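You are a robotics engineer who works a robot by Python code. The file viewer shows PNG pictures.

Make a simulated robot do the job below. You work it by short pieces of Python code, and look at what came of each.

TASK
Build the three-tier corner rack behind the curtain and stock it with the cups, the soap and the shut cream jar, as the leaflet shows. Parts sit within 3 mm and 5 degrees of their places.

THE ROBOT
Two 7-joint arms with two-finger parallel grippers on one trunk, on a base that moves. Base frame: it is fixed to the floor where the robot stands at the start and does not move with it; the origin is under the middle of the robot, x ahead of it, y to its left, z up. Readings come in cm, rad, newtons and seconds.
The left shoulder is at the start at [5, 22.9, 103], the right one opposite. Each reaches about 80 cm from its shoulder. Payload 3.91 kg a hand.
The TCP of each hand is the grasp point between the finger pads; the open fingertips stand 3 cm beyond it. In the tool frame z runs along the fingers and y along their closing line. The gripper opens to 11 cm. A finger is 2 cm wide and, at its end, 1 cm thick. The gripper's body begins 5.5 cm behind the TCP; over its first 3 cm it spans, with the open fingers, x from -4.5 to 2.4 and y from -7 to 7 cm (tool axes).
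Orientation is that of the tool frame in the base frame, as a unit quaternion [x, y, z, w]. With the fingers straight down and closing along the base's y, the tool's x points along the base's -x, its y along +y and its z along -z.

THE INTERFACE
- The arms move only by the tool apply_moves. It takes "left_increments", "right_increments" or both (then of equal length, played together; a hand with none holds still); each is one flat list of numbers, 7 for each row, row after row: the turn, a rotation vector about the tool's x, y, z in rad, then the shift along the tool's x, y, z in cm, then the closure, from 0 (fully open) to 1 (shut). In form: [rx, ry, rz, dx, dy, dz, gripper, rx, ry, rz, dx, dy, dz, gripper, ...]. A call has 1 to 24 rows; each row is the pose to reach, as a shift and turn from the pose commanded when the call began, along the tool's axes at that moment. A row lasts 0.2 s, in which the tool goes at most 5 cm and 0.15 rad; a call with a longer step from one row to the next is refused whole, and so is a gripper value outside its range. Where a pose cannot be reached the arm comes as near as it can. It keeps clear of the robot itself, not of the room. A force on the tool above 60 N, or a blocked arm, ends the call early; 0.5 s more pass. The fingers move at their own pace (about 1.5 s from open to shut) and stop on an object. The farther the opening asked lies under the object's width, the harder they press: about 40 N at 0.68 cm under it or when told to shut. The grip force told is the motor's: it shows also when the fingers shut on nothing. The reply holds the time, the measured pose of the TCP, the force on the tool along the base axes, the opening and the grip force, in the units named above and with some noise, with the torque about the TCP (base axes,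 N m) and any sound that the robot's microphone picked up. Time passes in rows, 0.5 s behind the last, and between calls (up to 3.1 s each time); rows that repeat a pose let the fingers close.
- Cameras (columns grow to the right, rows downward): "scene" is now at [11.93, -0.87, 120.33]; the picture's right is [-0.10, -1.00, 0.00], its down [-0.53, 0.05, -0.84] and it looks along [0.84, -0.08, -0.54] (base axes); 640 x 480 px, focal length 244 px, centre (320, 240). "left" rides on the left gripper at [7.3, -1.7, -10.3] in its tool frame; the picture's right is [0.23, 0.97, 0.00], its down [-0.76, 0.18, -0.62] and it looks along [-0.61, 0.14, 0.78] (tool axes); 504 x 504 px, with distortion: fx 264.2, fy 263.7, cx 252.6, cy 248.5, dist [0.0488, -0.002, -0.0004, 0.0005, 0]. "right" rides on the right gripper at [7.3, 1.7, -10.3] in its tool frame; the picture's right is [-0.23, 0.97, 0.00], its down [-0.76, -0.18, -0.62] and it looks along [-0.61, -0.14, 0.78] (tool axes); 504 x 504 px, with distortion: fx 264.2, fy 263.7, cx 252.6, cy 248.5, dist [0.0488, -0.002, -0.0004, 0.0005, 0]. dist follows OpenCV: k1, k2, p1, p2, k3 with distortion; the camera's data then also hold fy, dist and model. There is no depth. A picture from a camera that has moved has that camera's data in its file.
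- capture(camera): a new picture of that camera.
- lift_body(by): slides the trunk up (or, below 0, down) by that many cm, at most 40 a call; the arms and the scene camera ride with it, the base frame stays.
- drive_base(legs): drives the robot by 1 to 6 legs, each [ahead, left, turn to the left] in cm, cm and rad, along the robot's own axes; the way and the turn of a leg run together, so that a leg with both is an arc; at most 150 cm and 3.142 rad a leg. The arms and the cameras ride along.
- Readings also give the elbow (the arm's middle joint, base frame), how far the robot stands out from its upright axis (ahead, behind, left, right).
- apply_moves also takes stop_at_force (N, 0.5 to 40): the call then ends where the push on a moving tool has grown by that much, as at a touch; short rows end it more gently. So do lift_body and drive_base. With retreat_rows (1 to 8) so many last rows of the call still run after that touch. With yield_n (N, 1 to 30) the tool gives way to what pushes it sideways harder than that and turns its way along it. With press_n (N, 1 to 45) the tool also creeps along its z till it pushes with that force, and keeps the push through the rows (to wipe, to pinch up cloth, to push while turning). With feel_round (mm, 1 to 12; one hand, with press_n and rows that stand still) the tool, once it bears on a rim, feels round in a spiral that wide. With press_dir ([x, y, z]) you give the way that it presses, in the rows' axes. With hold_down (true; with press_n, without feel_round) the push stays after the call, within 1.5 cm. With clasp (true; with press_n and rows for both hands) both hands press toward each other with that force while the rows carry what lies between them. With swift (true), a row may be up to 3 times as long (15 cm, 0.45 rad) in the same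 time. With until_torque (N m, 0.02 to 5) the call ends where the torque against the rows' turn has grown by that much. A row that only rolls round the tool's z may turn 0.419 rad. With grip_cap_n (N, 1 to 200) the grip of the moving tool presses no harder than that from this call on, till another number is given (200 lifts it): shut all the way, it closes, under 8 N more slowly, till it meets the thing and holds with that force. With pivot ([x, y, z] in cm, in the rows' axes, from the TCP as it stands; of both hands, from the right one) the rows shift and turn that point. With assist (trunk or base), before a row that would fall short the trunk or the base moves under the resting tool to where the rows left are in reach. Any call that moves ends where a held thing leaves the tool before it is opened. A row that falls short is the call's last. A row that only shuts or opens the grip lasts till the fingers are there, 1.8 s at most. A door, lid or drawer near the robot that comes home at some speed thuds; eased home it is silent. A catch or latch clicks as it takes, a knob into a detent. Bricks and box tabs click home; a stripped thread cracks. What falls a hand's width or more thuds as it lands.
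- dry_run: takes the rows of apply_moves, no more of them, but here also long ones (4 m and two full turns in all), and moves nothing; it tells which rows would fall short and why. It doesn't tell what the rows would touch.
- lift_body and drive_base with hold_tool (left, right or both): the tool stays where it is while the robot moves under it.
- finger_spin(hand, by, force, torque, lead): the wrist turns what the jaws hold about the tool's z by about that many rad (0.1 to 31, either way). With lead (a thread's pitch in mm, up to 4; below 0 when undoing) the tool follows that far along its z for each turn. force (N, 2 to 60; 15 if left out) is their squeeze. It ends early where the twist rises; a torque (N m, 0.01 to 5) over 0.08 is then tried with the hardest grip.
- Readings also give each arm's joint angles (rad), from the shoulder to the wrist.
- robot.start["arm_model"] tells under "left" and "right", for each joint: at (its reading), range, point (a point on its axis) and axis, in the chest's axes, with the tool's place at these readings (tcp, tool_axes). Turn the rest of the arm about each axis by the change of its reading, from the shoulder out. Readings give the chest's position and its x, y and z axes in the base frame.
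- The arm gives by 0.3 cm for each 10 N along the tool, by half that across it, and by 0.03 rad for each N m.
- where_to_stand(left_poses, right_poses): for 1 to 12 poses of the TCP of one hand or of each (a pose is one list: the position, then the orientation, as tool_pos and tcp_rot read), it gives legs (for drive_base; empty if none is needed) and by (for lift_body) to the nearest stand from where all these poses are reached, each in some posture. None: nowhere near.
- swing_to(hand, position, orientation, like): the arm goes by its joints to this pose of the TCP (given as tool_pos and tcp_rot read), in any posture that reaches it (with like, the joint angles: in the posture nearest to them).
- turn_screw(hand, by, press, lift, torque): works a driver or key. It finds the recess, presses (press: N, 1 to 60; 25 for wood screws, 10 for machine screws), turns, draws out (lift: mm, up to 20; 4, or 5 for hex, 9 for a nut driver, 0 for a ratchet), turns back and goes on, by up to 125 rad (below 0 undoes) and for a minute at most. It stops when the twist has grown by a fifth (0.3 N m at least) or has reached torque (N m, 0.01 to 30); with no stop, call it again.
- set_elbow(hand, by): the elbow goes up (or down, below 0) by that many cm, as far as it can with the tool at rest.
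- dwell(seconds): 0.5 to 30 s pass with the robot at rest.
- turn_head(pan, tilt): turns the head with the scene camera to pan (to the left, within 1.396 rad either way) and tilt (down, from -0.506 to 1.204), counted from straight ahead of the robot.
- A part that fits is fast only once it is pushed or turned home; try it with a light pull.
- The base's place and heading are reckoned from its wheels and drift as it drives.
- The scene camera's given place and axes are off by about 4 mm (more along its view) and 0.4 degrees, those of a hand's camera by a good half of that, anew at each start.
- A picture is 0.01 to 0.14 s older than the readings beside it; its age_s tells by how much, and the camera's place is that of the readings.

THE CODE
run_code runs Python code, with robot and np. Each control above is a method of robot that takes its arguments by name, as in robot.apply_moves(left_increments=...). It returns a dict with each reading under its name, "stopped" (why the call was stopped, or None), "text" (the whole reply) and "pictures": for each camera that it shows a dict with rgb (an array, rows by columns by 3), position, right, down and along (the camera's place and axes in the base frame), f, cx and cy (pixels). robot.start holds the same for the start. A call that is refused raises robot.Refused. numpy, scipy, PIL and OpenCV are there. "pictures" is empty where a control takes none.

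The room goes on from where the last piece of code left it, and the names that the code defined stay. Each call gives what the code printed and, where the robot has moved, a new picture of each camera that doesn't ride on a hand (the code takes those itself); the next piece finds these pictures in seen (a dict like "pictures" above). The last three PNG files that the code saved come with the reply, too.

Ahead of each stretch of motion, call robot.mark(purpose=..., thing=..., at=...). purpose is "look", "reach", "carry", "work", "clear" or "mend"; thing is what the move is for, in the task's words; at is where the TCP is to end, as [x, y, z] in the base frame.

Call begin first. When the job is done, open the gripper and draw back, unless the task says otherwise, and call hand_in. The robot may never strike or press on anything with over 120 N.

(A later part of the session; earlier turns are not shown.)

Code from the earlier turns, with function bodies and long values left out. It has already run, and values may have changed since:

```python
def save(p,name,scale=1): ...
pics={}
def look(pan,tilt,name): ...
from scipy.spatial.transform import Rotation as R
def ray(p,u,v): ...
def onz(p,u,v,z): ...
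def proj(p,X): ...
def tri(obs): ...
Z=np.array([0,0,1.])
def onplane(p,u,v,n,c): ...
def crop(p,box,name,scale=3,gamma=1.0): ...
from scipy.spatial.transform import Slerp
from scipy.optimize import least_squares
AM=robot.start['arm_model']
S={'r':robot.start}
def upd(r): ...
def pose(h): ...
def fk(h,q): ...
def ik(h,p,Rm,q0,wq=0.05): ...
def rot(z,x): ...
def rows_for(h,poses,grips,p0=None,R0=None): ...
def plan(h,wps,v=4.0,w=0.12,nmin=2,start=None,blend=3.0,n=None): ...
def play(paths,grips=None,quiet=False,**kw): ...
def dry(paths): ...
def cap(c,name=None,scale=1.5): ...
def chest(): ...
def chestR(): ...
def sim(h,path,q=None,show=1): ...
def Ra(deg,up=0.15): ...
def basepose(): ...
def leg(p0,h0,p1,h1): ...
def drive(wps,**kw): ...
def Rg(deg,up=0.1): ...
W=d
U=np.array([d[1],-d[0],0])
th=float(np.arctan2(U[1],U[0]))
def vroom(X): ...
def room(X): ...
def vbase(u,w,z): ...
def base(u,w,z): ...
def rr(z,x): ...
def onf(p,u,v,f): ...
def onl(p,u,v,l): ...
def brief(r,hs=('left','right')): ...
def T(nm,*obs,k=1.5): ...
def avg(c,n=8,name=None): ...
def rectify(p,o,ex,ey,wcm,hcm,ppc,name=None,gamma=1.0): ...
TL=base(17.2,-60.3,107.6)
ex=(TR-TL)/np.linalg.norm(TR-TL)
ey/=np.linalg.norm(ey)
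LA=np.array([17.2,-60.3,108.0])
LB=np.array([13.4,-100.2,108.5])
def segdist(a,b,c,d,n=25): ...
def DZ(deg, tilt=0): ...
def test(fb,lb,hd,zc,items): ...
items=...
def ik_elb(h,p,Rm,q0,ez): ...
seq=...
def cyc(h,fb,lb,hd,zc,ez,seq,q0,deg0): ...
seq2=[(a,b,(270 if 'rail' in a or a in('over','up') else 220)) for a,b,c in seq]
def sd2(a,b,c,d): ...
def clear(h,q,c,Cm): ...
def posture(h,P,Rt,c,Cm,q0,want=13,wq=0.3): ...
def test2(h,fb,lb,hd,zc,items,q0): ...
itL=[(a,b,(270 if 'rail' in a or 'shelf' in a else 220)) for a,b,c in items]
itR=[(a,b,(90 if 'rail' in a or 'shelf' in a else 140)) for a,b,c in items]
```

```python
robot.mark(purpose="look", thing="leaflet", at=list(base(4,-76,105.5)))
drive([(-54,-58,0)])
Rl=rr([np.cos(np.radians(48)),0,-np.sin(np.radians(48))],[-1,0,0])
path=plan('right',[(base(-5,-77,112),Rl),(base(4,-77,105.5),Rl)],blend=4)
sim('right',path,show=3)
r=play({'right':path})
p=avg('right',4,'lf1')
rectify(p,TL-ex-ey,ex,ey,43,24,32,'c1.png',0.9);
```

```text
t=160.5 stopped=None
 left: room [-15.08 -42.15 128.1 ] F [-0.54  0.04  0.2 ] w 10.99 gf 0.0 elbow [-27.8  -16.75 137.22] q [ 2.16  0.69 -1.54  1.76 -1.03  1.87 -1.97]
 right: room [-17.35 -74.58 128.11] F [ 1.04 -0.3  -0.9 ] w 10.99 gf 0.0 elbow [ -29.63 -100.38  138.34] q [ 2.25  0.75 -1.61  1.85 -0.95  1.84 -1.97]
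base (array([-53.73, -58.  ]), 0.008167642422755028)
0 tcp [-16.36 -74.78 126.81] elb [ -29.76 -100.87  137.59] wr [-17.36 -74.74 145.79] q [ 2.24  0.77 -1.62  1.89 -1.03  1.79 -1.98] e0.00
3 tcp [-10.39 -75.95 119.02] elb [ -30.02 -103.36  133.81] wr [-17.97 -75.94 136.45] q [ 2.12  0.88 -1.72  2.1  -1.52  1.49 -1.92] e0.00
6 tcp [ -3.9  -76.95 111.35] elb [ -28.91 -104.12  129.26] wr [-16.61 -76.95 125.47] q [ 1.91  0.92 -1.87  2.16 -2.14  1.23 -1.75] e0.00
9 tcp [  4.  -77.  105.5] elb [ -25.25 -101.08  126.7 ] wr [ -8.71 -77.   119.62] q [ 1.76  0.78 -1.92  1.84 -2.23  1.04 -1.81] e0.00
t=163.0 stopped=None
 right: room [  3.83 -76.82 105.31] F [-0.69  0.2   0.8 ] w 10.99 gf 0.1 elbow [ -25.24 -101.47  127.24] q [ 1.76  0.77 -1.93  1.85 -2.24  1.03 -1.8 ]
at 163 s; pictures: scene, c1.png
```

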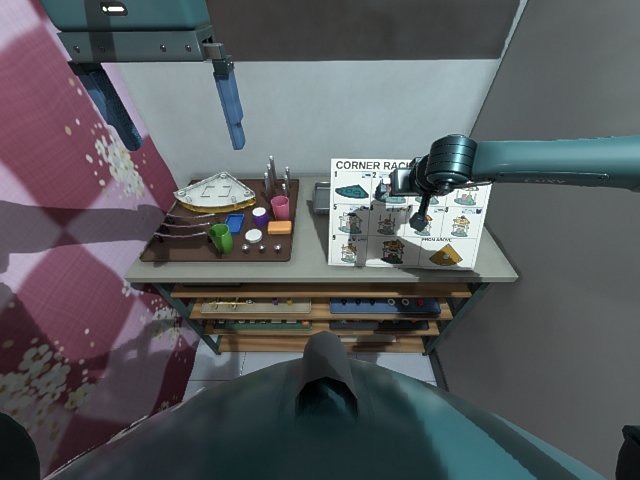

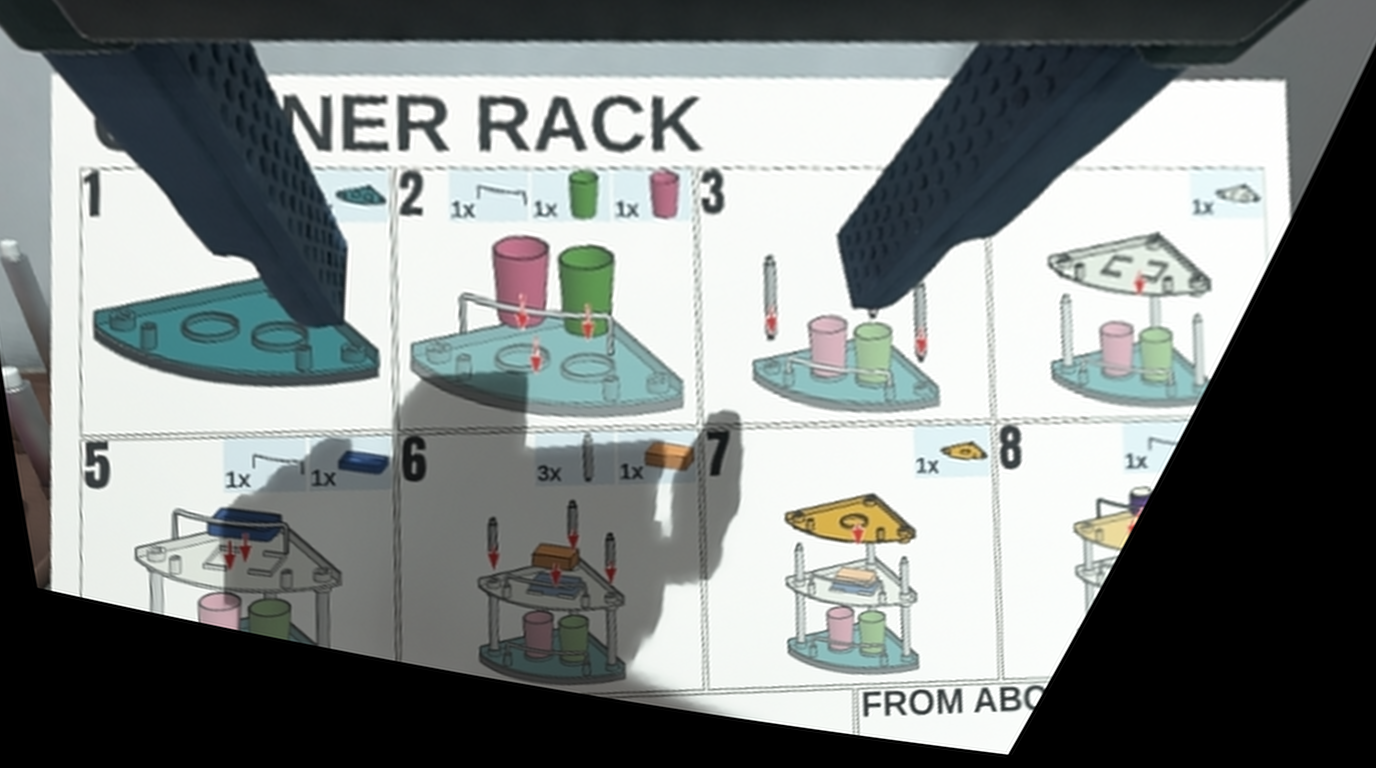

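```python
robot.mark(purpose="look", thing="leaflet", at=list(base(-2.5,-74,94)))
path=plan('right',[(base(-2.5,-74,94),Rl)])
r=play({'right':path})
p=avg('right',4,'lf2')
rectify(p,TL-ex+ey*10,ex,ey,43,24,32,'c1.png',0.8);
rectify(p,TL+ey*19,ex,ey,24,13,56,'c2.png',0.7);
```

```text
t=164.4 stopped=None
 right: room [ -2.29 -73.94  93.92] F [0.54 0.28 0.  ] w 10.99 gf 0.0 elbow [-23.76 -99.83 121.15] q [ 1.51  0.71 -2.01  1.96 -2.63  1.09 -1.45]
at 164 s; pictures: scene, c1.png, c2.png
```

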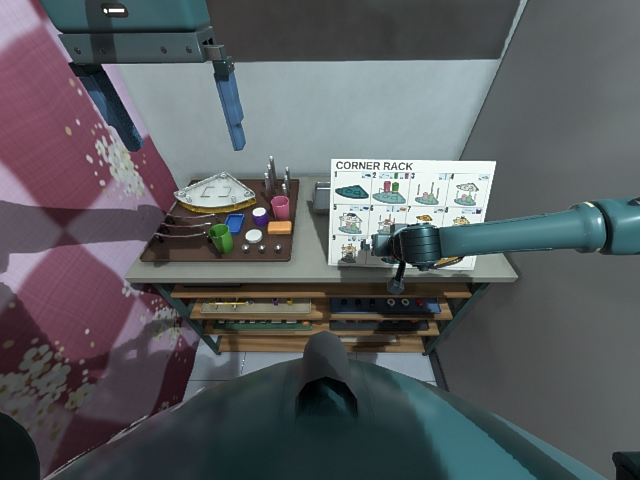

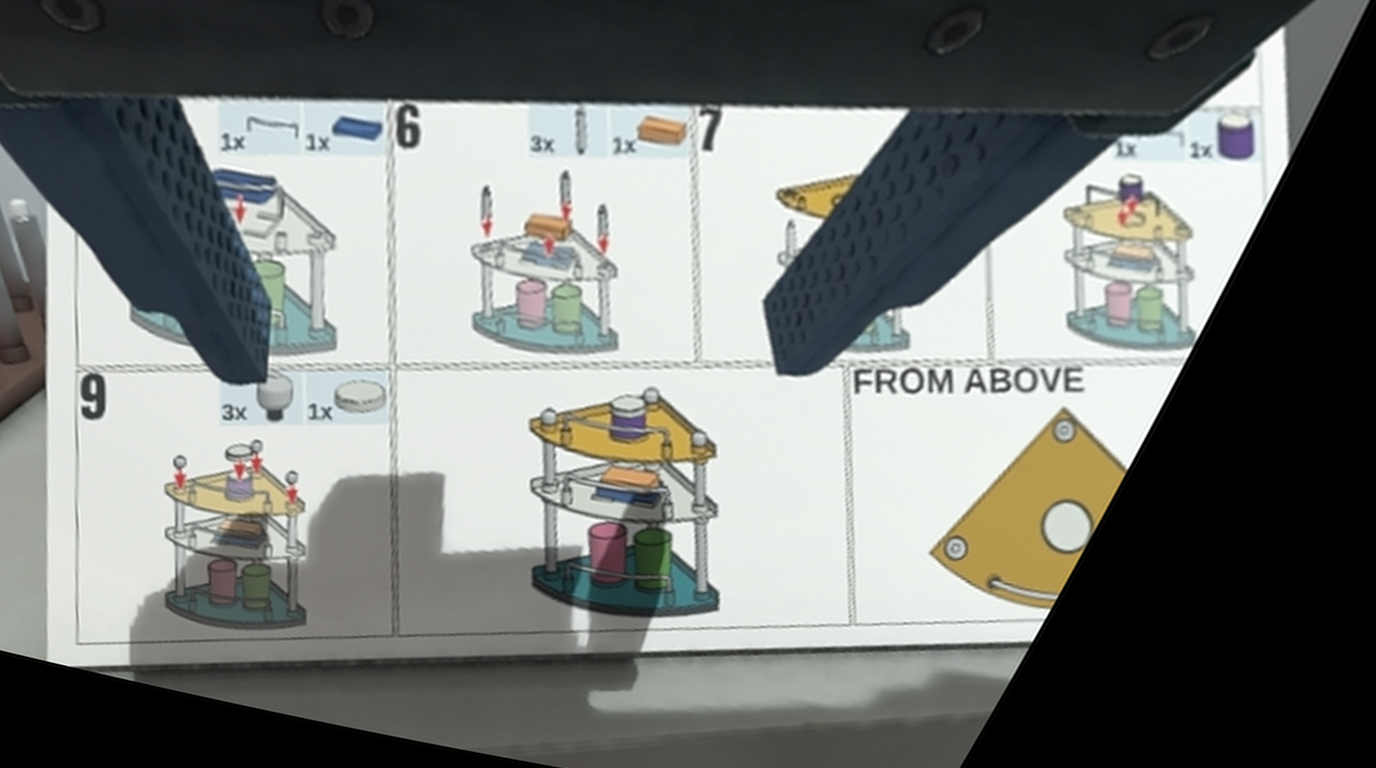

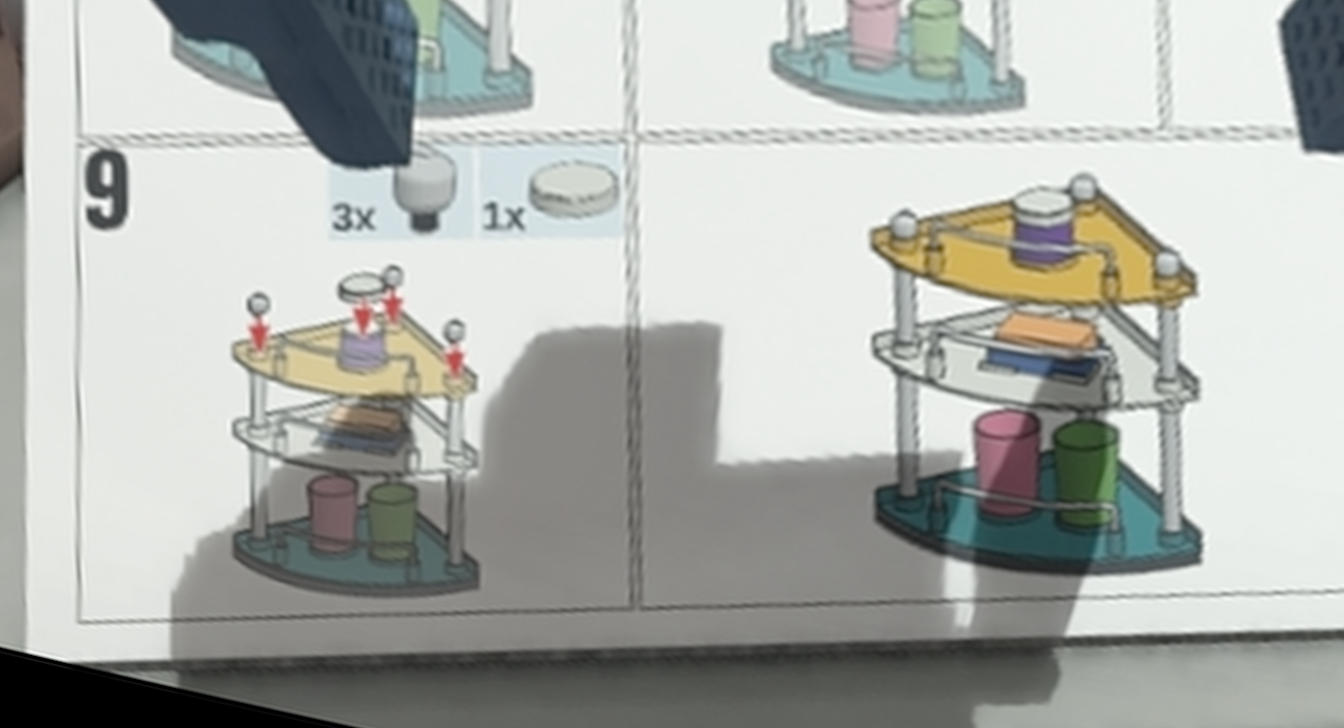

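```python
def simswing(h,q1,n=10,q0=None,show=True):
    c=np.array(S['r']['chest position']);Cm=chestR()
    q0=np.array(S['r'][h+'_joint angles']) if q0 is None else q0
    for t in np.linspace(0,1,n+1):
        q=q0+(q1-q0)*t;p,Rm,pts=fk(h,q);cl,pp=clear(h,q,c,Cm);z=vroom(Cm@Rm[:,2])
        if show: print('%.1f'%t,'tcp',room(Cm@p+c),'z',z,'elb',pp[3],'wr',pp[5],'leaf %.1f'%cl)
    return Cm@p+c,R.from_matrix(Cm@Rm)
qh=np.array([-0.2,0.16,-0.3,0.55,-1.5,0.15,-1.3])
P,Rt=simswing('right',qh)
print(Rt.as_matrix().T@np.c_[U,W,Z])
```

```text
0.0 tcp [ -2.39 -73.83  93.95] z [ 0.67  0.   -0.74] elb [-23.89 -99.6  120.83] wr [-15.11 -73.84 108.06] leaf 30.9
0.1 tcp [ -1.8  -70.2   90.59] z [ 0.57  0.1  -0.81] elb [-23.52 -98.11 116.75] wr [-12.7  -72.19 106.02] leaf 28.7
0.2 tcp [ -1.53 -66.94  87.4 ] z [ 0.48  0.22 -0.85] elb [-23.96 -96.61 112.53] wr [-10.62 -71.21 103.53] leaf 27.1
0.3 tcp [ -1.45 -64.47  84.21] z [ 0.4   0.35 -0.85] elb [-25.23 -95.11 108.34] wr [ -9.03 -71.1  100.32] leaf 26.3
0.4 tcp [ -1.56 -63.16  80.67] z [ 0.35  0.46 -0.82] elb [-27.33 -93.63 104.36] wr [ -8.23 -71.92  96.16] leaf 27.0
0.5 tcp [ -2.15 -63.33  76.38] z [ 0.34  0.54 -0.77] elb [-30.21 -92.17 100.73] wr [ -8.67 -73.62  90.95] leaf 29.9
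0.6 tcp [ -3.83 -65.1   70.98] z [ 0.37  0.57 -0.73] elb [-33.79 -90.74  97.62] wr [-10.91 -76.01  84.83] leaf 35.3
0.7 tcp [ -7.53 -68.4   64.44] z [ 0.42  0.55 -0.73] elb [-37.97 -89.33  95.15] wr [-15.48 -78.79  78.22] leaf 43.0
0.8 tcp [-14.29 -72.83  57.21] z [ 0.44  0.46 -0.77] elb [-42.62 -87.95  93.44] wr [-22.73 -81.56  71.83] leaf 52.4
0.9 tcp [-24.96 -77.74  50.38] z [ 0.41  0.32 -0.85] elb [-47.6  -86.59  92.58] wr [-32.7  -83.88  66.61] leaf 61.8
1.0 tcp [-39.79 -82.25  45.58] z [ 0.27  0.16 -0.95] elb [-52.74 -85.25  92.63] wr [-45.   -85.35  63.58] leaf 64.8
[[ 0.96  0.01  0.28]
 [ 0.05 -0.99 -0.15]
 [ 0.27  0.16 -0.95]]
at 164 s; pictures: none, as the robot has not moved
```

```python
Rmid=rr([0.3,0.25,-0.9],[-1,0,0])
path=plan('right',[(base(-17,-75,84),Rmid)],blend=6)
q=sim('right',path,show=2)
for qh in [np.array([-0.3,0.16,-0.6,0.5,-2.2,0.15,-1.3]),np.array([-0.3,0.16,-0.3,0.5,-1.8,0.15,-1.3])]:
    P,Rt=simswing('right',qh,q0=q);print(vroom(Rt.as_matrix().T))
```

```text
0 tcp [ -3.76 -74.04  92.93] elb [ -24.42 -100.24  120.51] wr [-15.89 -74.49 107.54] q [ 1.5   0.74 -2.02  1.98 -2.61  1.07 -1.44] e0.00
2 tcp [ -9.64 -74.47  88.96] elb [ -26.54 -102.42  119.18] wr [-19.13 -76.83 105.25] q [ 1.43  0.83 -2.06  2.07 -2.57  0.95 -1.44] e0.00
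4 tcp [-15.53 -74.89  84.99] elb [ -28.66 -104.12  117.83] wr [-22.1  -79.24 102.28] q [ 1.36  0.91 -2.11  2.1  -2.52  0.8  -1.46] e0.00
5 tcp [-17. -75.  84.] elb [ -29.14 -104.45  117.5 ] wr [-22.81 -79.84 101.43] q [ 1.34  0.93 -2.13  2.11 -2.51  0.75 -1.47] e0.00
0.0 tcp [-17. -75.  84.] z [ 0.31  0.25 -0.92] elb [ -29.14 -104.45  117.5 ] wr [-22.81 -79.84 101.43] leaf 38.6
0.1 tcp [-14.54 -72.62  81.17] z [ 0.3   0.31 -0.9 ] elb [ -28.5  -102.75  113.97] wr [-20.33 -78.43  98.31] leaf 37.0
0.2 tcp [-12.64 -70.36  78.19] z [ 0.3   0.36 -0.88] elb [ -28.69 -100.95  110.19] wr [-18.43 -77.14  94.96] leaf 36.4
0.3 tcp [-11.42 -68.62  74.89] z [ 0.31  0.4  -0.86] elb [-29.74 -99.05 106.37] wr [-17.26 -76.24  91.29] leaf 36.9
0.4 tcp [-11.12 -67.74  71.06] z [ 0.31  0.43 -0.85] elb [-31.66 -97.09 102.71] wr [-17.06 -75.91  87.16] leaf 38.8
0.5 tcp [-12.14 -67.91  66.53] z [ 0.32  0.44 -0.84] elb [-34.39 -95.08  99.39] wr [-18.14 -76.24  82.52] leaf 42.4
0.6 tcp [-15.03 -69.17  61.29] z [ 0.31  0.42 -0.85] elb [-37.85 -93.04  96.6 ] wr [-20.92 -77.2   77.47] leaf 47.6
0.7 tcp [-20.4  -71.31  55.64] z [ 0.28  0.38 -0.88] elb [-41.91 -90.97  94.49] wr [-25.79 -78.59  72.34] leaf 54.2
0.8 tcp [-28.79 -73.98  50.24] z [ 0.22  0.32 -0.92] elb [-46.42 -88.89  93.17] wr [-33.05 -80.11  67.71] leaf 61.1
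0.9 tcp [-40.43 -76.64  46.14] z [ 0.12  0.25 -0.96] elb [-51.19 -86.82  92.73] wr [-42.71 -81.4   64.4 ] leaf 64.4
1.0 tcp [-55.05 -78.72  44.61] z [-0.03  0.17 -0.98] elb [-56.04 -84.74  93.2 ] wr [-54.39 -82.03  63.31] leaf 65.2
[[ 0.55  0.83  0.13]
 [ 0.84 -0.54 -0.12]
 [-0.03  0.17 -0.98]]
0.0 tcp [-17. -75.  84.] z [ 0.31  0.25 -0.92] elb [ -29.14 -104.45  117.5 ] wr [-22.81 -79.84 101.43] leaf 38.6
0.1 tcp [-14.01 -72.07  81.95] z [ 0.3   0.32 -0.9 ] elb [ -28.47 -102.74  114.01] wr [-19.76 -78.19  98.99] leaf 36.3
0.2 tcp [-11.41 -69.36  79.91] z [ 0.3   0.39 -0.87] elb [ -28.61 -100.93  110.28] wr [-17.2  -76.83  96.39] leaf 34.8
0.3 tcp [ -9.27 -67.43  77.58] z [ 0.32  0.46 -0.83] elb [-29.62 -99.04 106.5 ] wr [-15.28 -76.11  93.38] leaf 34.2
0.4 tcp [ -7.86 -66.75  74.58] z [ 0.34  0.5  -0.8 ] elb [-31.49 -97.11 102.87] wr [-14.29 -76.24  89.73] leaf 35.1
0.5 tcp [ -7.64 -67.55  70.54] z [ 0.37  0.51 -0.77] elb [-34.17 -95.15  99.57] wr [-14.66 -77.3   85.26] leaf 37.9
0.6 tcp [ -9.37 -69.82  65.29] z [ 0.4   0.49 -0.77] elb [-37.57 -93.17  96.78] wr [-16.93 -79.15  80.01] leaf 42.8
0.7 tcp [-13.95 -73.26  59.04] z [ 0.41  0.43 -0.81] elb [-41.59 -91.19  94.64] wr [-21.66 -81.46  74.35] leaf 50.0
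0.8 tcp [-22.2  -77.25  52.58] z [ 0.37  0.34 -0.86] elb [-46.08 -89.21  93.28] wr [-29.23 -83.72  69.  ] leaf 58.5
0.9 tcp [-34.52 -80.96  47.2 ] z [ 0.27  0.23 -0.93] elb [-50.86 -87.24  92.79] wr [-39.64 -85.39  64.96] leaf 64.2
1.0 tcp [-50.6  -83.49  44.58] z [ 0.09  0.13 -0.99] elb [-55.76 -85.27  93.21] wr [-52.36 -85.91  63.34] leaf 65.2
[[ 0.94  0.3   0.13]
 [ 0.32 -0.94 -0.09]
 [ 0.09  0.13 -0.99]]
at 164 s; pictures: none, as the robot has not moved
```

```python
qh=np.array([-0.3,0.27,-0.6,0.5,-2.2,0.15,-1.3])
P,Rt=simswing('right',qh,show=False)
robot.mark(purpose="clear", thing="leaflet", at=list(P))
path=plan('right',[(base(-21,-76,83),Rmid)],blend=6)
r=play({'right':path})
simswing('right',qh,n=5)
def swing(h,P,Rt,q):
    r=upd(robot.swing_to(hand=h,position=[float(x) for x in P],orientation=[float(x) for x in Rt.as_quat()],like=[float(x) for x in q]));brief(r,[h]);return r
r=swing('right',P,Rt,qh)
print(r['stands out'])
```

```text
t=166.8 stopped=None
 right: room [-21.03 -76.14  83.15] F [-1.03 -1.06  0.1 ] w 10.99 gf 0.1 elbow [ -31.75 -106.36  116.2 ] q [ 1.22  1.01 -2.09  2.2  -2.66  0.81 -1.44]
0.0 tcp [-21.1  -76.12  83.21] z [ 0.3   0.25 -0.92] elb [ -31.83 -106.19  116.11] wr [-26.86 -80.87 100.68] leaf 42.6
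0.2 tcp [-16.1  -73.57  76.74] z [ 0.3   0.31 -0.9 ] elb [ -31.43 -103.12  109.69] wr [-21.8  -79.43  93.89] leaf 39.7
0.4 tcp [-13.86 -72.67  69.36] z [ 0.3   0.35 -0.89] elb [-34.01 -99.66 103.07] wr [-19.63 -79.37  86.17] leaf 41.3
0.6 tcp [-17.1  -75.42  59.99] z [ 0.29  0.33 -0.9 ] elb [-39.42 -95.94  97.56] wr [-22.69 -81.75  77.01] leaf 48.9
0.8 tcp [-29.93 -81.36  49.9 ] z [ 0.21  0.23 -0.95] elb [-47.   -92.08  94.26] wr [-33.87 -85.7   67.98] leaf 61.1
1.0 tcp [-54.8  -87.23  44.93] z [-0.04  0.07 -1.  ] elb [-55.72 -88.16  93.89] wr [-54.09 -88.55  63.87] leaf 65.1
Traceback (most recent call last):
  File "code48", line 10, in <module>
    r=swing('right',P,Rt,qh)
  File "code48", line 9, in swing
    r=upd(robot.swing_to(hand=h,position=[float(x) for x in P],orientation=[float(x) for x in Rt.as_quat()],like=[float(x) for x in q]));brief(r,[h]);return r
          ~~~~~~~~~~~~~~^^^^^^^^^^^^^^^^^^^^^^^^^^^^^^^^^^^^^^^^^^^^^^^^^^^^^^^^^^^^^^^^^^^^^^^^^^^^^^^^^^^^^^^^^^^^^^^^^^^^^^^^^^^^^^^
Refused: it found no way there; nothing moved
at 167 s; pictures: scene
```

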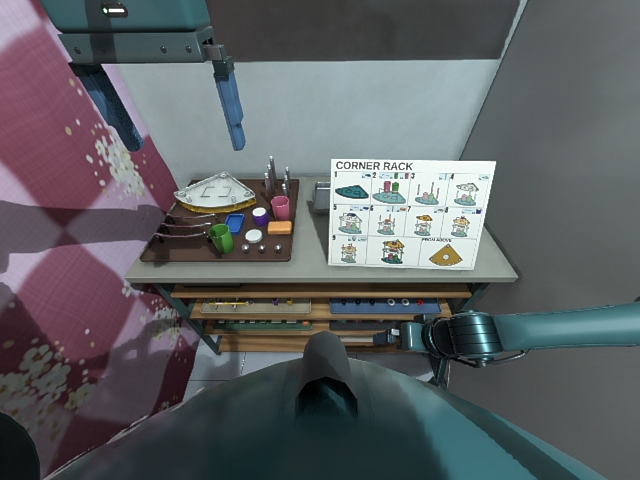

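```python
P1=base(-46,-87,46)
path=plan('right',[(base(-26,-80,62),Slerp([0,1],R.concatenate([Rmid,Rt]))(0.5)),(P1,Rt)],blend=10)
sim('right',path,show=2);dry({'right':path});
```

```text
0 tcp [-21.31 -76.36  81.98] elb [ -31.92 -106.    115.28] wr [-27.09 -80.88  99.5 ] q [ 1.17  1.   -2.08  2.17 -2.69  0.81 -1.37] e0.00
2 tcp [-22.41 -77.21  77.28] elb [ -32.43 -105.13  112.15] wr [-28.03 -80.79  95.08] q [ 1.01  0.96 -2.02  2.06 -2.79  0.82 -1.13] e0.00
4 tcp [-23.51 -78.07  72.58] elb [ -33.16 -104.03  109.17] wr [-28.74 -80.77  90.65] q [ 0.86  0.9  -1.96  1.93 -2.84  0.81 -0.91] e0.00
6 tcp [-24.62 -78.93  67.89] elb [ -34.07 -102.68  106.33] wr [-29.25 -80.86  86.21] q [ 0.73  0.84 -1.9   1.77 -2.85  0.77 -0.71] e0.00
8 tcp [-26.4  -79.93  63.42] elb [ -35.48 -101.35  103.73] wr [-30.28 -81.26  81.98] q [ 0.6   0.78 -1.84  1.61 -2.85  0.73 -0.53] e0.00
10 tcp [-29.5  -81.2   59.41] elb [ -38.23 -100.42  101.29] wr [-32.47 -82.11  78.15] q [ 0.44  0.75 -1.73  1.48 -2.86  0.68 -0.39] e0.00
12 tcp [-33.77 -82.72  55.79] elb [-46.2  -99.08  98.11] wr [-35.74 -83.43  74.67] q [ 0.06  0.69 -1.24  1.34 -2.86  0.65 -0.54] e0.01
14 tcp [-38.22 -84.28  52.23] elb [-48.42 -97.49  96.93] wr [-39.18 -85.01  71.19] q [-0.03  0.62 -1.18  1.17 -2.84  0.54 -0.41] e0.00
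16 tcp [-42.66 -85.83  48.67] elb [-49.77 -95.16  95.63] wr [-42.64 -86.82  67.64] q [-0.08  0.53 -1.15  0.94 -2.74  0.4  -0.35] e0.00
18 tcp [-46. -87.  46.] elb [-49.41 -92.54  94.42] wr [-45.29 -88.31  64.94] q [-0.06  0.44 -1.22  0.68 -2.47  0.24 -0.41] e0.00
DRY: right hand would fall short: row 16, 17, 18, 19 (row 16: the arm would meet the robot's body; short by 2.5 cm and 0.105 rad; no clear posture reaches the last pose from here; it does with the base 7.1 cm ahead and 7.1 to the left and the trunk moved by -15.0; with assist the robot looks for a place from which the rows are in reach)
at 167 s; pictures: scene
```

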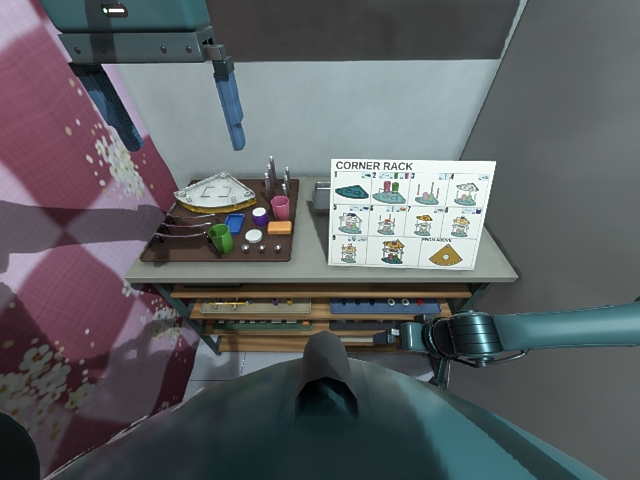

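```python
for qh in [np.array([-0.25,0.42,-0.7,0.55,-2.3,0.15,-0.6]),np.array([-0.25,0.42,-0.7,0.55,-2.3,0.15,0.2])]:
    P,Rt=simswing('right',qh,n=1)
    path=plan('right',[(base(-30,-87,62),Slerp([0,1],R.concatenate([Rmid,Rt]))(0.5)),(P,Rt)],blend=10)
    sim('right',path,show=4);dry({'right':path});
```

```text
0.0 tcp [-21.1  -76.12  83.21] z [ 0.3   0.25 -0.92] elb [ -31.83 -106.19  116.11] wr [-26.86 -80.87 100.68] leaf 42.6
1.0 tcp [-50.31 -95.65  46.16] z [ 0.01 -0.03 -1.  ] elb [-54.   -92.43  94.89] wr [-50.53 -95.03  65.15] leaf 64.9
0 tcp [-21.44 -76.64  82.19] elb [ -32.29 -106.29  115.45] wr [-27.33 -81.19  99.67] q [ 1.17  1.02 -2.08  2.19 -2.7   0.81 -1.37] e0.00
4 tcp [-24.7  -80.58  74.5 ] elb [ -44.95 -106.3   105.64] wr [-30.97 -83.31  92.23] q [ 0.14  1.02 -1.12  2.03 -2.86  0.89 -1.36] e0.00
8 tcp [-27.96 -84.53  66.82] elb [-59.45 -94.59  97.57] wr [-33.49 -86.22  84.93] q [-0.48  0.47 -0.24  1.78 -2.86  0.89 -1.76] e0.65
12 tcp [-32.88 -88.15  59.91] elb [-61.61 -88.76  96.19] wr [-37.42 -88.89  78.33] q [-0.52  0.25 -0.02  1.52 -2.86  0.76 -1.65] e0.97
16 tcp [-40.15 -91.32  54.08] elb [-61.91 -84.76  95.48] wr [-43.11 -90.81  72.82] q [-0.52  0.11  0.18  1.26 -2.86  0.62 -1.48] e0.52
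20 tcp [-47.54 -94.47  48.32] elb [-58.8  -85.27  94.25] wr [-48.42 -93.56  67.28] q [-0.41  0.12  0.28  0.84 -2.72  0.45 -1.31] e0.00
22 tcp [-50.31 -95.65  46.16] elb [-55.69 -86.63  93.55] wr [-50.53 -95.03  65.15] q [-0.3   0.16  0.3   0.55 -2.49  0.35 -1.42] e0.00
DRY: right hand would fall short: row 7, 8, 9, 10, 11, 12, 13, 14, 15, 16, 17, 18, 19, 20, 21, 22, 23 (row 7: joint 5 at its end (1 is at the shoulder); short by 0.8 cm and 0.052 rad; another posture of the arm reaches the last pose; with assist the robot looks for a place from which the rows are in reach)
0.0 tcp [-21.1  -76.12  83.21] z [ 0.3   0.25 -0.92] elb [ -31.83 -106.19  116.11] wr [-26.86 -80.87 100.68] leaf 42.6
1.0 tcp [-50.31 -95.65  46.16] z [ 0.01 -0.03 -1.  ] elb [-54.   -92.43  94.89] wr [-50.53 -95.03  65.15] leaf 64.9
0 tcp [-21.39 -76.58  82.3 ] elb [ -31.98 -106.27  116.05] wr [-27.   -81.49  99.78] q [ 1.21  1.02 -2.12  2.18 -2.68  0.77 -1.49] e0.00
4 tcp [-24.26 -80.05  75.53] elb [ -31.52 -105.77  115.41] wr [-28.19 -85.75  93.23] q [ 1.21  0.98 -2.34  1.99 -2.8   0.49 -1.86] e0.00
8 tcp [-27.14 -83.53  68.76] elb [ -30.88 -104.29  112.71] wr [-29.23 -89.16  86.78] q [ 1.1   0.9  -2.42  1.76 -2.86  0.29 -2.25] e0.00
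12 tcp [-30.59 -86.89  62.26] elb [ -31.34 -102.41  108.71] wr [-31.1  -91.61  80.65] q [ 0.93  0.81 -2.41  1.51 -2.86  0.18 -2.71] e0.00
16 tcp [-36.51 -89.77  56.92] elb [-30.93 -98.7  104.72] wr [-34.34 -92.12  75.59] q [ 0.82  0.65 -2.55  1.3  -2.86  0.15 -3.  ] e1.66
20 tcp [-43.   -92.54  51.86] elb [-35.29 -93.29  97.94] wr [-40.68 -90.05  68.54] q [ 0.54  0.45 -2.57  0.96 -2.86  0.24 -3.  ] e8.12
24 tcp [-49.5  -95.31  46.79] elb [-49.88 -85.83  92.57] wr [-48.86 -92.11  63.19] q [ 0.01  0.19 -2.57  0.03 -2.86 -0.03 -3.  ] e14.28
25 tcp [-50.31 -95.65  46.16] elb [-50.45 -85.69  92.58] wr [-49.98 -91.83  63.16] q [-0.01  0.19 -2.57  0.03 -2.86  0.01 -3.  ] e15.27
DRY: right hand would fall short: row 15, 16, 17, 18, 19, 20, 21, 22, 23, 24 (row 15: joint 5, 7 at its end (1 is at the shoulder); short by 1.0 cm and 0.052 rad; another posture of the arm reaches the last pose; with assist the robot looks for a place from which the rows are in reach)
at 167 s; pictures: scene
```

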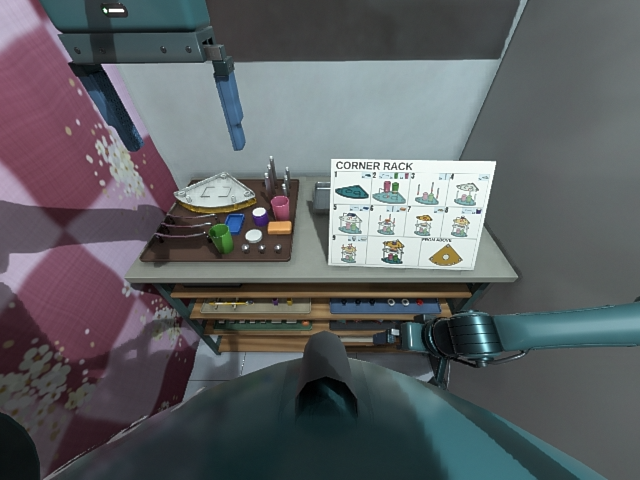

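```python
qh=np.array([-0.3,0.42,-0.7,0.7,-2.4,0.2,-1.2])
P,Rt=simswing('right',qh,n=5)
robot.mark(purpose="clear", thing="leaflet", at=list(P))
r=swing('right',P,Rt,qh)
print(r['stands out'])
```

```text
0.0 tcp [-21.1  -76.12  83.21] z [ 0.3   0.25 -0.92] elb [ -31.83 -106.19  116.11] wr [-26.86 -80.87 100.68] leaf 42.6
0.2 tcp [-17.23 -74.28  76.89] z [ 0.3   0.3  -0.91] elb [ -32.   -103.76  110.08] wr [-22.95 -79.96  94.1 ] leaf 40.7
0.4 tcp [-15.84 -74.12  69.68] z [ 0.3   0.33 -0.9 ] elb [ -34.73 -101.11  103.99] wr [-21.54 -80.34  86.71] leaf 42.5
0.6 tcp [-18.98 -77.15  61.03] z [ 0.28  0.3  -0.91] elb [-39.94 -98.29  98.9 ] wr [-24.37 -82.87  78.33] leaf 49.3
0.8 tcp [-29.66 -83.34  51.99] z [ 0.21  0.2  -0.96] elb [-47.11 -95.39  95.75] wr [-33.59 -87.24  70.17] leaf 60.0
1.0 tcp [-50.02 -90.75  46.62] z [ 0.02  0.06 -1.  ] elb [-55.41 -92.44  95.21] wr [-50.32 -91.8   65.59] leaf 65.1
Traceback (most recent call last):
  File "code51", line 5, in <module>
    r=swing('right',P,Rt,qh)
  File "code48", line 9, in swing
    r=upd(robot.swing_to(hand=h,position=[float(x) for x in P],orientation=[float(x) for x in Rt.as_quat()],like=[float(x) for x in q]));brief(r,[h]);return r
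          ~~~~~~~~~~~~~~^^^^^^^^^^^^^^^^^^^^^^^^^^^^^^^^^^^^^^^^^^^^^^^^^^^^^^^^^^^^^^^^^^^^^^^^^^^^^^^^^^^^^^^^^^^^^^^^^^^^^^^^^^^^^^^
Refused: it found no way there; nothing moved
at 167 s; pictures: scene
```

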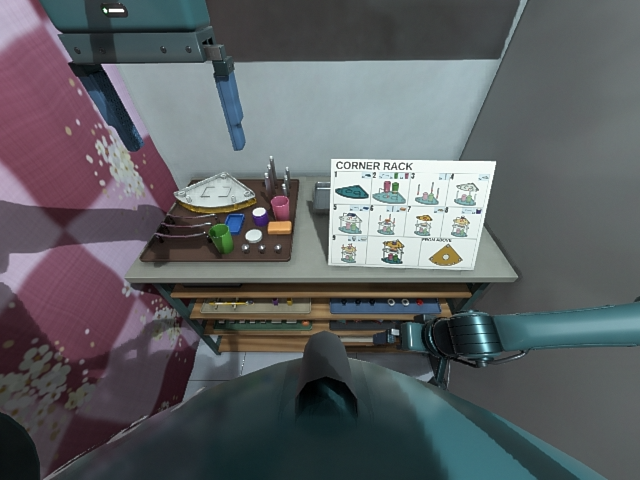

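```python
for qh in [np.array([-0.25,0.42,-0.7,0.55,-2.3,0.15,-0.6]),np.array([-0.25,0.5,-0.7,0.75,-2.3,0.25,-0.6])]:
    P,Rt=simswing('right',qh,n=5)
    try:
        robot.mark(purpose="clear", thing="leaflet", at=list(P))
        r=swing('right',P,Rt,qh);print(r['stands out']);break
    except robot.Refused as e: print(e)
```

```text
0.0 tcp [-21.1  -76.12  83.21] z [ 0.3   0.25 -0.92] elb [ -31.83 -106.19  116.11] wr [-26.86 -80.87 100.68] leaf 42.6
0.2 tcp [-16.25 -75.1   76.63] z [ 0.31  0.28 -0.91] elb [ -31.87 -103.76  110.24] wr [-22.12 -80.5   93.88] leaf 39.9
0.4 tcp [-14.1  -76.    69.17] z [ 0.32  0.3  -0.9 ] elb [ -34.35 -101.1   104.26] wr [-20.1  -81.68  86.28] leaf 41.4
0.6 tcp [-17.06 -80.29  60.21] z [ 0.3   0.26 -0.92] elb [-39.22 -98.29  99.16] wr [-22.84 -85.15  77.65] leaf 48.4
0.8 tcp [-28.45 -87.66  51.03] z [ 0.22  0.14 -0.96] elb [-46.01 -95.38  95.82] wr [-32.69 -90.3   69.36] leaf 59.2
1.0 tcp [-50.31 -95.65  46.16] z [ 0.01 -0.03 -1.  ] elb [-54.   -92.43  94.89] wr [-50.53 -95.03  65.15] leaf 64.9
t=170.2 stopped=None
 right: room [-50.3  -95.77  46.14] F [-0.06  0.51 -0.5 ] w 10.99 gf 0.1 elbow [-53.98 -92.66  94.8 ] q [-0.25  0.43 -0.7   0.56 -2.29  0.15 -0.61]
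[43.2, 29.5, 47.1, 44.2]
at 170 s; pictures: scene
```

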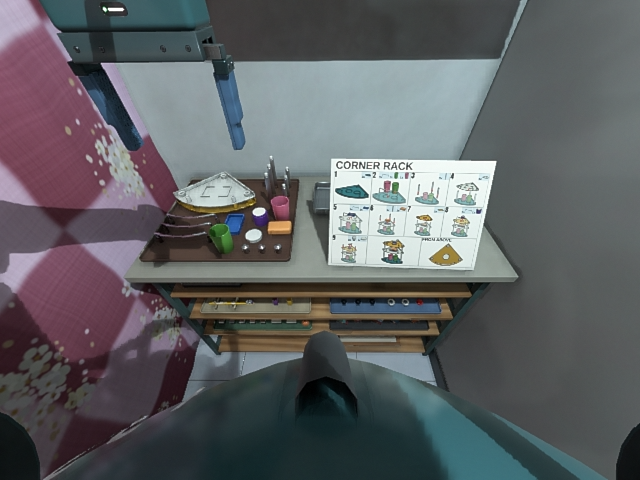

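```python
robot.mark(purpose="reach", thing="corner rack", at=list(base(10,-89,128)))
drive([(-46,-63,np.radians(-44)),(-28.5,-73,np.radians(-44))])
look(0.9,0.8,'s1');avg('left',4,'h1');save(pics['h1'],'h1.png',2)
```

```text
t=174.1 stopped=None
 left: room [  9.6  -88.23 127.9 ] F [-0.54 -0.28 -0.2 ] w 10.99 gf 0.1 elbow [ 18.13 -61.18 137.08] q [ 2.16  0.69 -1.54  1.76 -1.03  1.87 -1.97]
 right: room [ -52.86 -101.69   46.11] F [-0.82  0.26  0.7 ] w 10.99 gf 0.0 elbow [-53.49 -96.99  94.81] q [-0.25  0.43 -0.7   0.56 -2.29  0.15 -0.61]
base (array([-29.06, -72.63]), -0.7678323575772449)
s1 {'position': array([104.06, -59.65, 138.39]), 'right': array([ 0.98, -0.18,  0.  ]), 'down': array([-0.13, -0.71, -0.7 ]), 'along': array([ 0.12,  0.69, -0.72]), 'f': 243.5, 'cx': 320.0, 'cy': 240.0, 'age_s': 0.023}
at 176 s; pictures: scene, s1.png, h1.png
```

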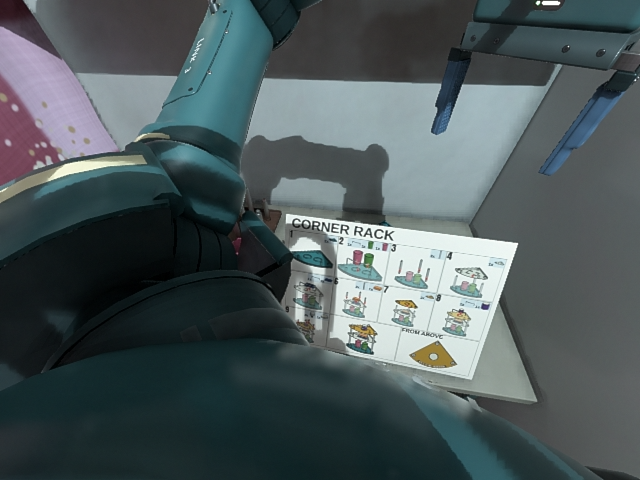

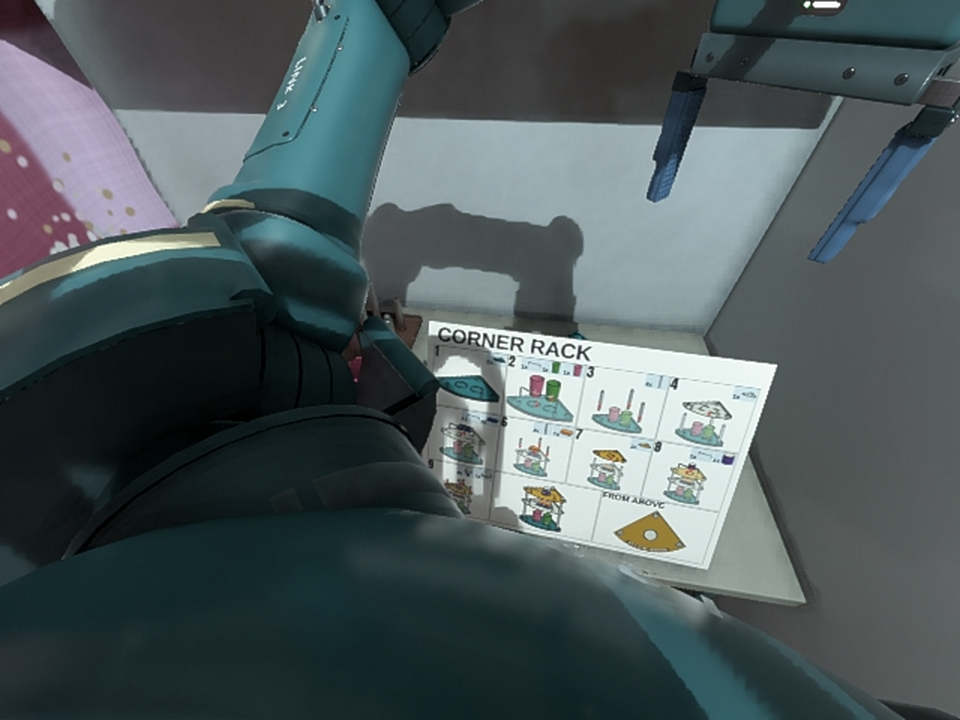

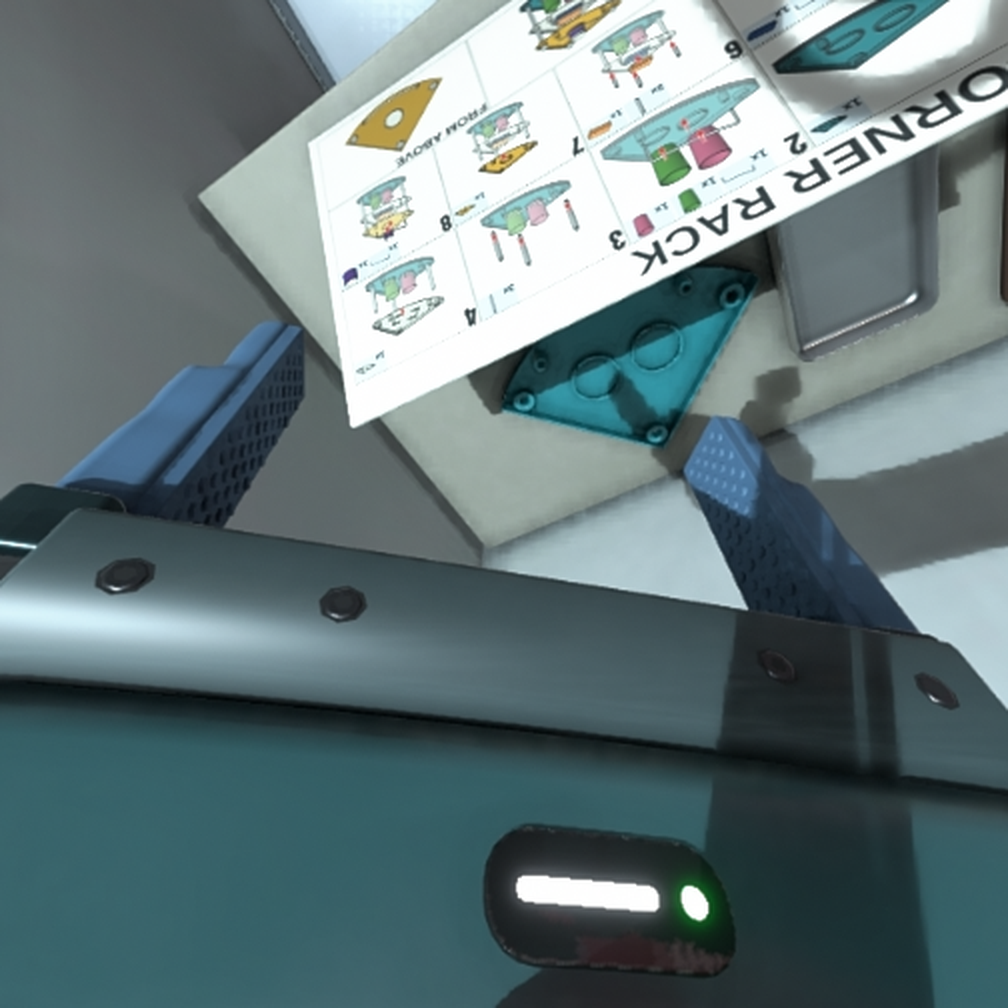

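```python
def sim(h,path,q=None,show=1):
    c=np.array(S['r']['chest position']);Cm=chestR();m=99
    q=np.array(S['r'][h+'_joint angles']) if q is None else q
    for i,(p,Rt) in enumerate(path):
        q,e=ik(h,Cm.T@(p-c),Cm.T@Rt.as_matrix(),q)
        cl,pts=clear(h,q,c,Cm);m=min(m,cl)
        if (show and i%show==0) or i==len(path)-1 or e>0.1: print(i,'tcp',room(p),'elb',pts[3],'q',q,'e%.2f'%e,'leaf %.1f'%cl)
    print('least leaf',round(m,1))
    return q
def chestR():
    A=np.array(S['r']['chest axes'],float);hd=np.arctan2(A[1,0]-A[0,1],A[0,0]+A[1,1])
    if abs(((hd-S['r']['robot x, y, heading'][2]+np.pi)%(2*np.pi))-np.pi)>0.05: hd=-hd
    return R.from_euler('z',hd).as_matrix()
path=plan('left',[(base(27,-86,116),DZ(165)),(base(31,-84,101),DZ(180))],blend=8)
sim('left',path,show=2);
```

```text
0 tcp [ 11.12 -88.04 126.87] elb [ 18.49 -60.48 136.45] q [ 2.14  0.72 -1.56  1.76 -1.06  1.86 -1.96] e0.00 leaf 25.1
2 tcp [ 17.17 -87.26 122.73] elb [ 19.56 -58.35 133.87] q [ 2.07  0.81 -1.64  1.73 -1.18  1.81 -1.97] e0.00 leaf 23.5
4 tcp [ 23.03 -86.48 118.46] elb [ 20.2  -57.11 131.68] q [ 2.    0.88 -1.7   1.64 -1.29  1.75 -1.97] e0.00 leaf 22.0
6 tcp [ 27.24 -85.63 113.03] elb [ 20.69 -56.39 129.44] q [ 1.91  0.92 -1.76  1.57 -1.37  1.64 -1.94] e0.00 leaf 20.5
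8 tcp [ 29.59 -84.71 106.3 ] elb [ 21.05 -55.92 126.96] q [ 1.79  0.94 -1.82  1.54 -1.44  1.51 -1.89] e0.00 leaf 18.7
10 tcp [ 31. -84. 101.] elb [ 21.24 -56.01 125.06] q [ 1.7   0.95 -1.86  1.5  -1.48  1.4  -1.84] e0.00 leaf 17.1
least leaf 17.1
at 176 s; pictures: none, as the robot has not moved
```

```python
robot.mark(purpose="look", thing="bottom shelf", at=list(base(31,-84,101)))
r=play({'left':path})
def shot(name,n=4,scale=2,gamma=0.8,box=None):
    p=avg('left',n,name);p['tcp']=pose('left');p['w']=S['r']['left_gripper_width']
    crop(p,box or (0,0,504,330),name+'.png',scale,gamma);return p
p=shot('h2',scale=2.5)
print(room(p['position']))
```

```text
t=178.4 stopped=None
 left: room [ 31.48 -84.08 101.05] F [0.13 0.57 0.5 ] w 10.99 gf 0.0 elbow [ 21.37 -56.04 125.58] q [ 1.71  0.94 -1.88  1.48 -1.48  1.39 -1.85]
[ 24.04 -85.74 111.33]
at 178 s; pictures: scene, h2.png
```

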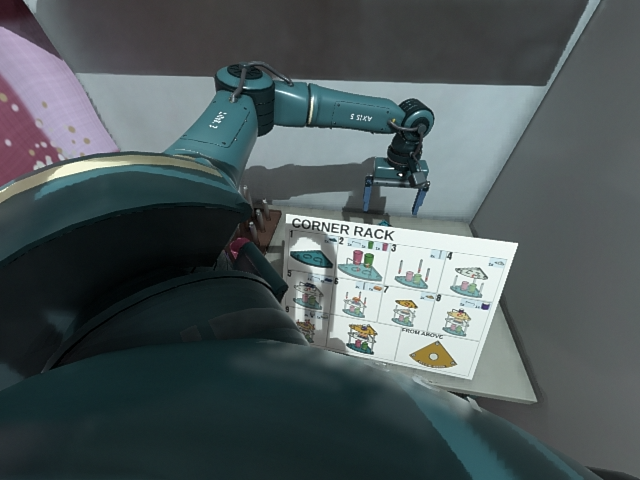

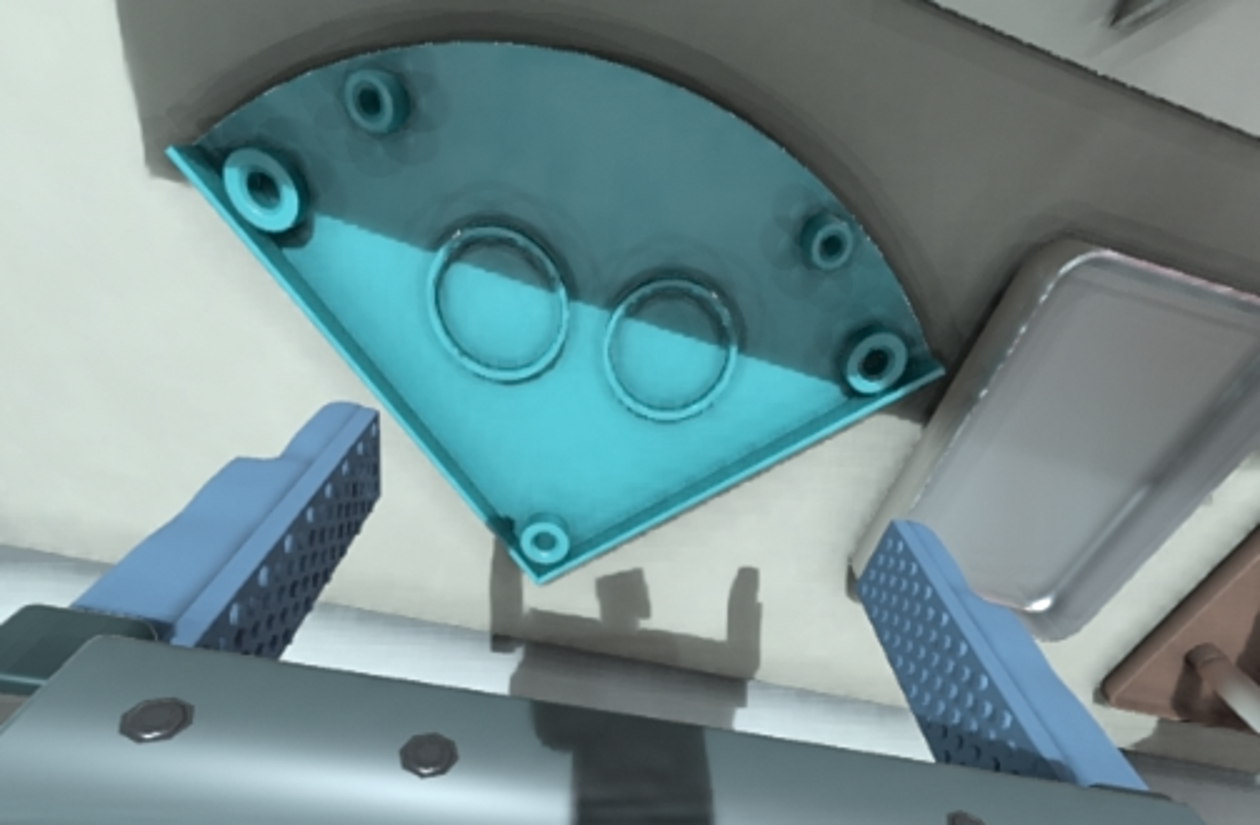

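```python
path=plan('left',[(base(32,-65,107),DZ(200)),(base(22,-42,106),DZ(235))],blend=10)
sim('left',path,show=3)
robot.mark(purpose="reach", thing="rail", at=list(base(12,-14,86)))
r=play({'left':path})
p=shot('h3',scale=2.5)
```

```text
0 tcp [ 31.53 -82.28 101.61] elb [ 21.02 -54.56 125.44] q [ 1.73  0.99 -1.88  1.52 -1.48  1.4  -1.83] e0.00 leaf 17.5
3 tcp [ 31.72 -71.54 104.88] elb [ 17.75 -44.94 125.06] q [ 1.84  1.32 -1.87  1.72 -1.51  1.53 -1.76] e0.00 leaf 18.2
6 tcp [ 29.91 -60.97 106.56] elb [ 11.84 -37.13 122.47] q [ 1.91  1.65 -1.81  1.87 -1.57  1.67 -1.7 ] e0.00 leaf 19.3
9 tcp [ 25.74 -50.61 106.37] elb [  3.27 -31.64 119.1 ] q [ 1.91  2.   -1.71  1.99 -1.63  1.79 -1.64] e0.00 leaf 21.3
12 tcp [ 22. -42. 106.] elb [ -4.28 -29.61 117.24] q [ 1.89  2.26 -1.62  2.01 -1.67  1.84 -1.67] e0.00 leaf 25.4
least leaf 17.5
t=181.3 stopped=None
 left: room [ 21.67 -42.07 105.83] F [-0.41 -0.03 -0.3 ] w 10.99 gf 0.0 elbow [ -4.94 -28.96 120.92] q [ 1.69  2.27 -1.55  2.02 -1.59  1.7  -1.66]
at 181 s; pictures: scene, h3.png
```

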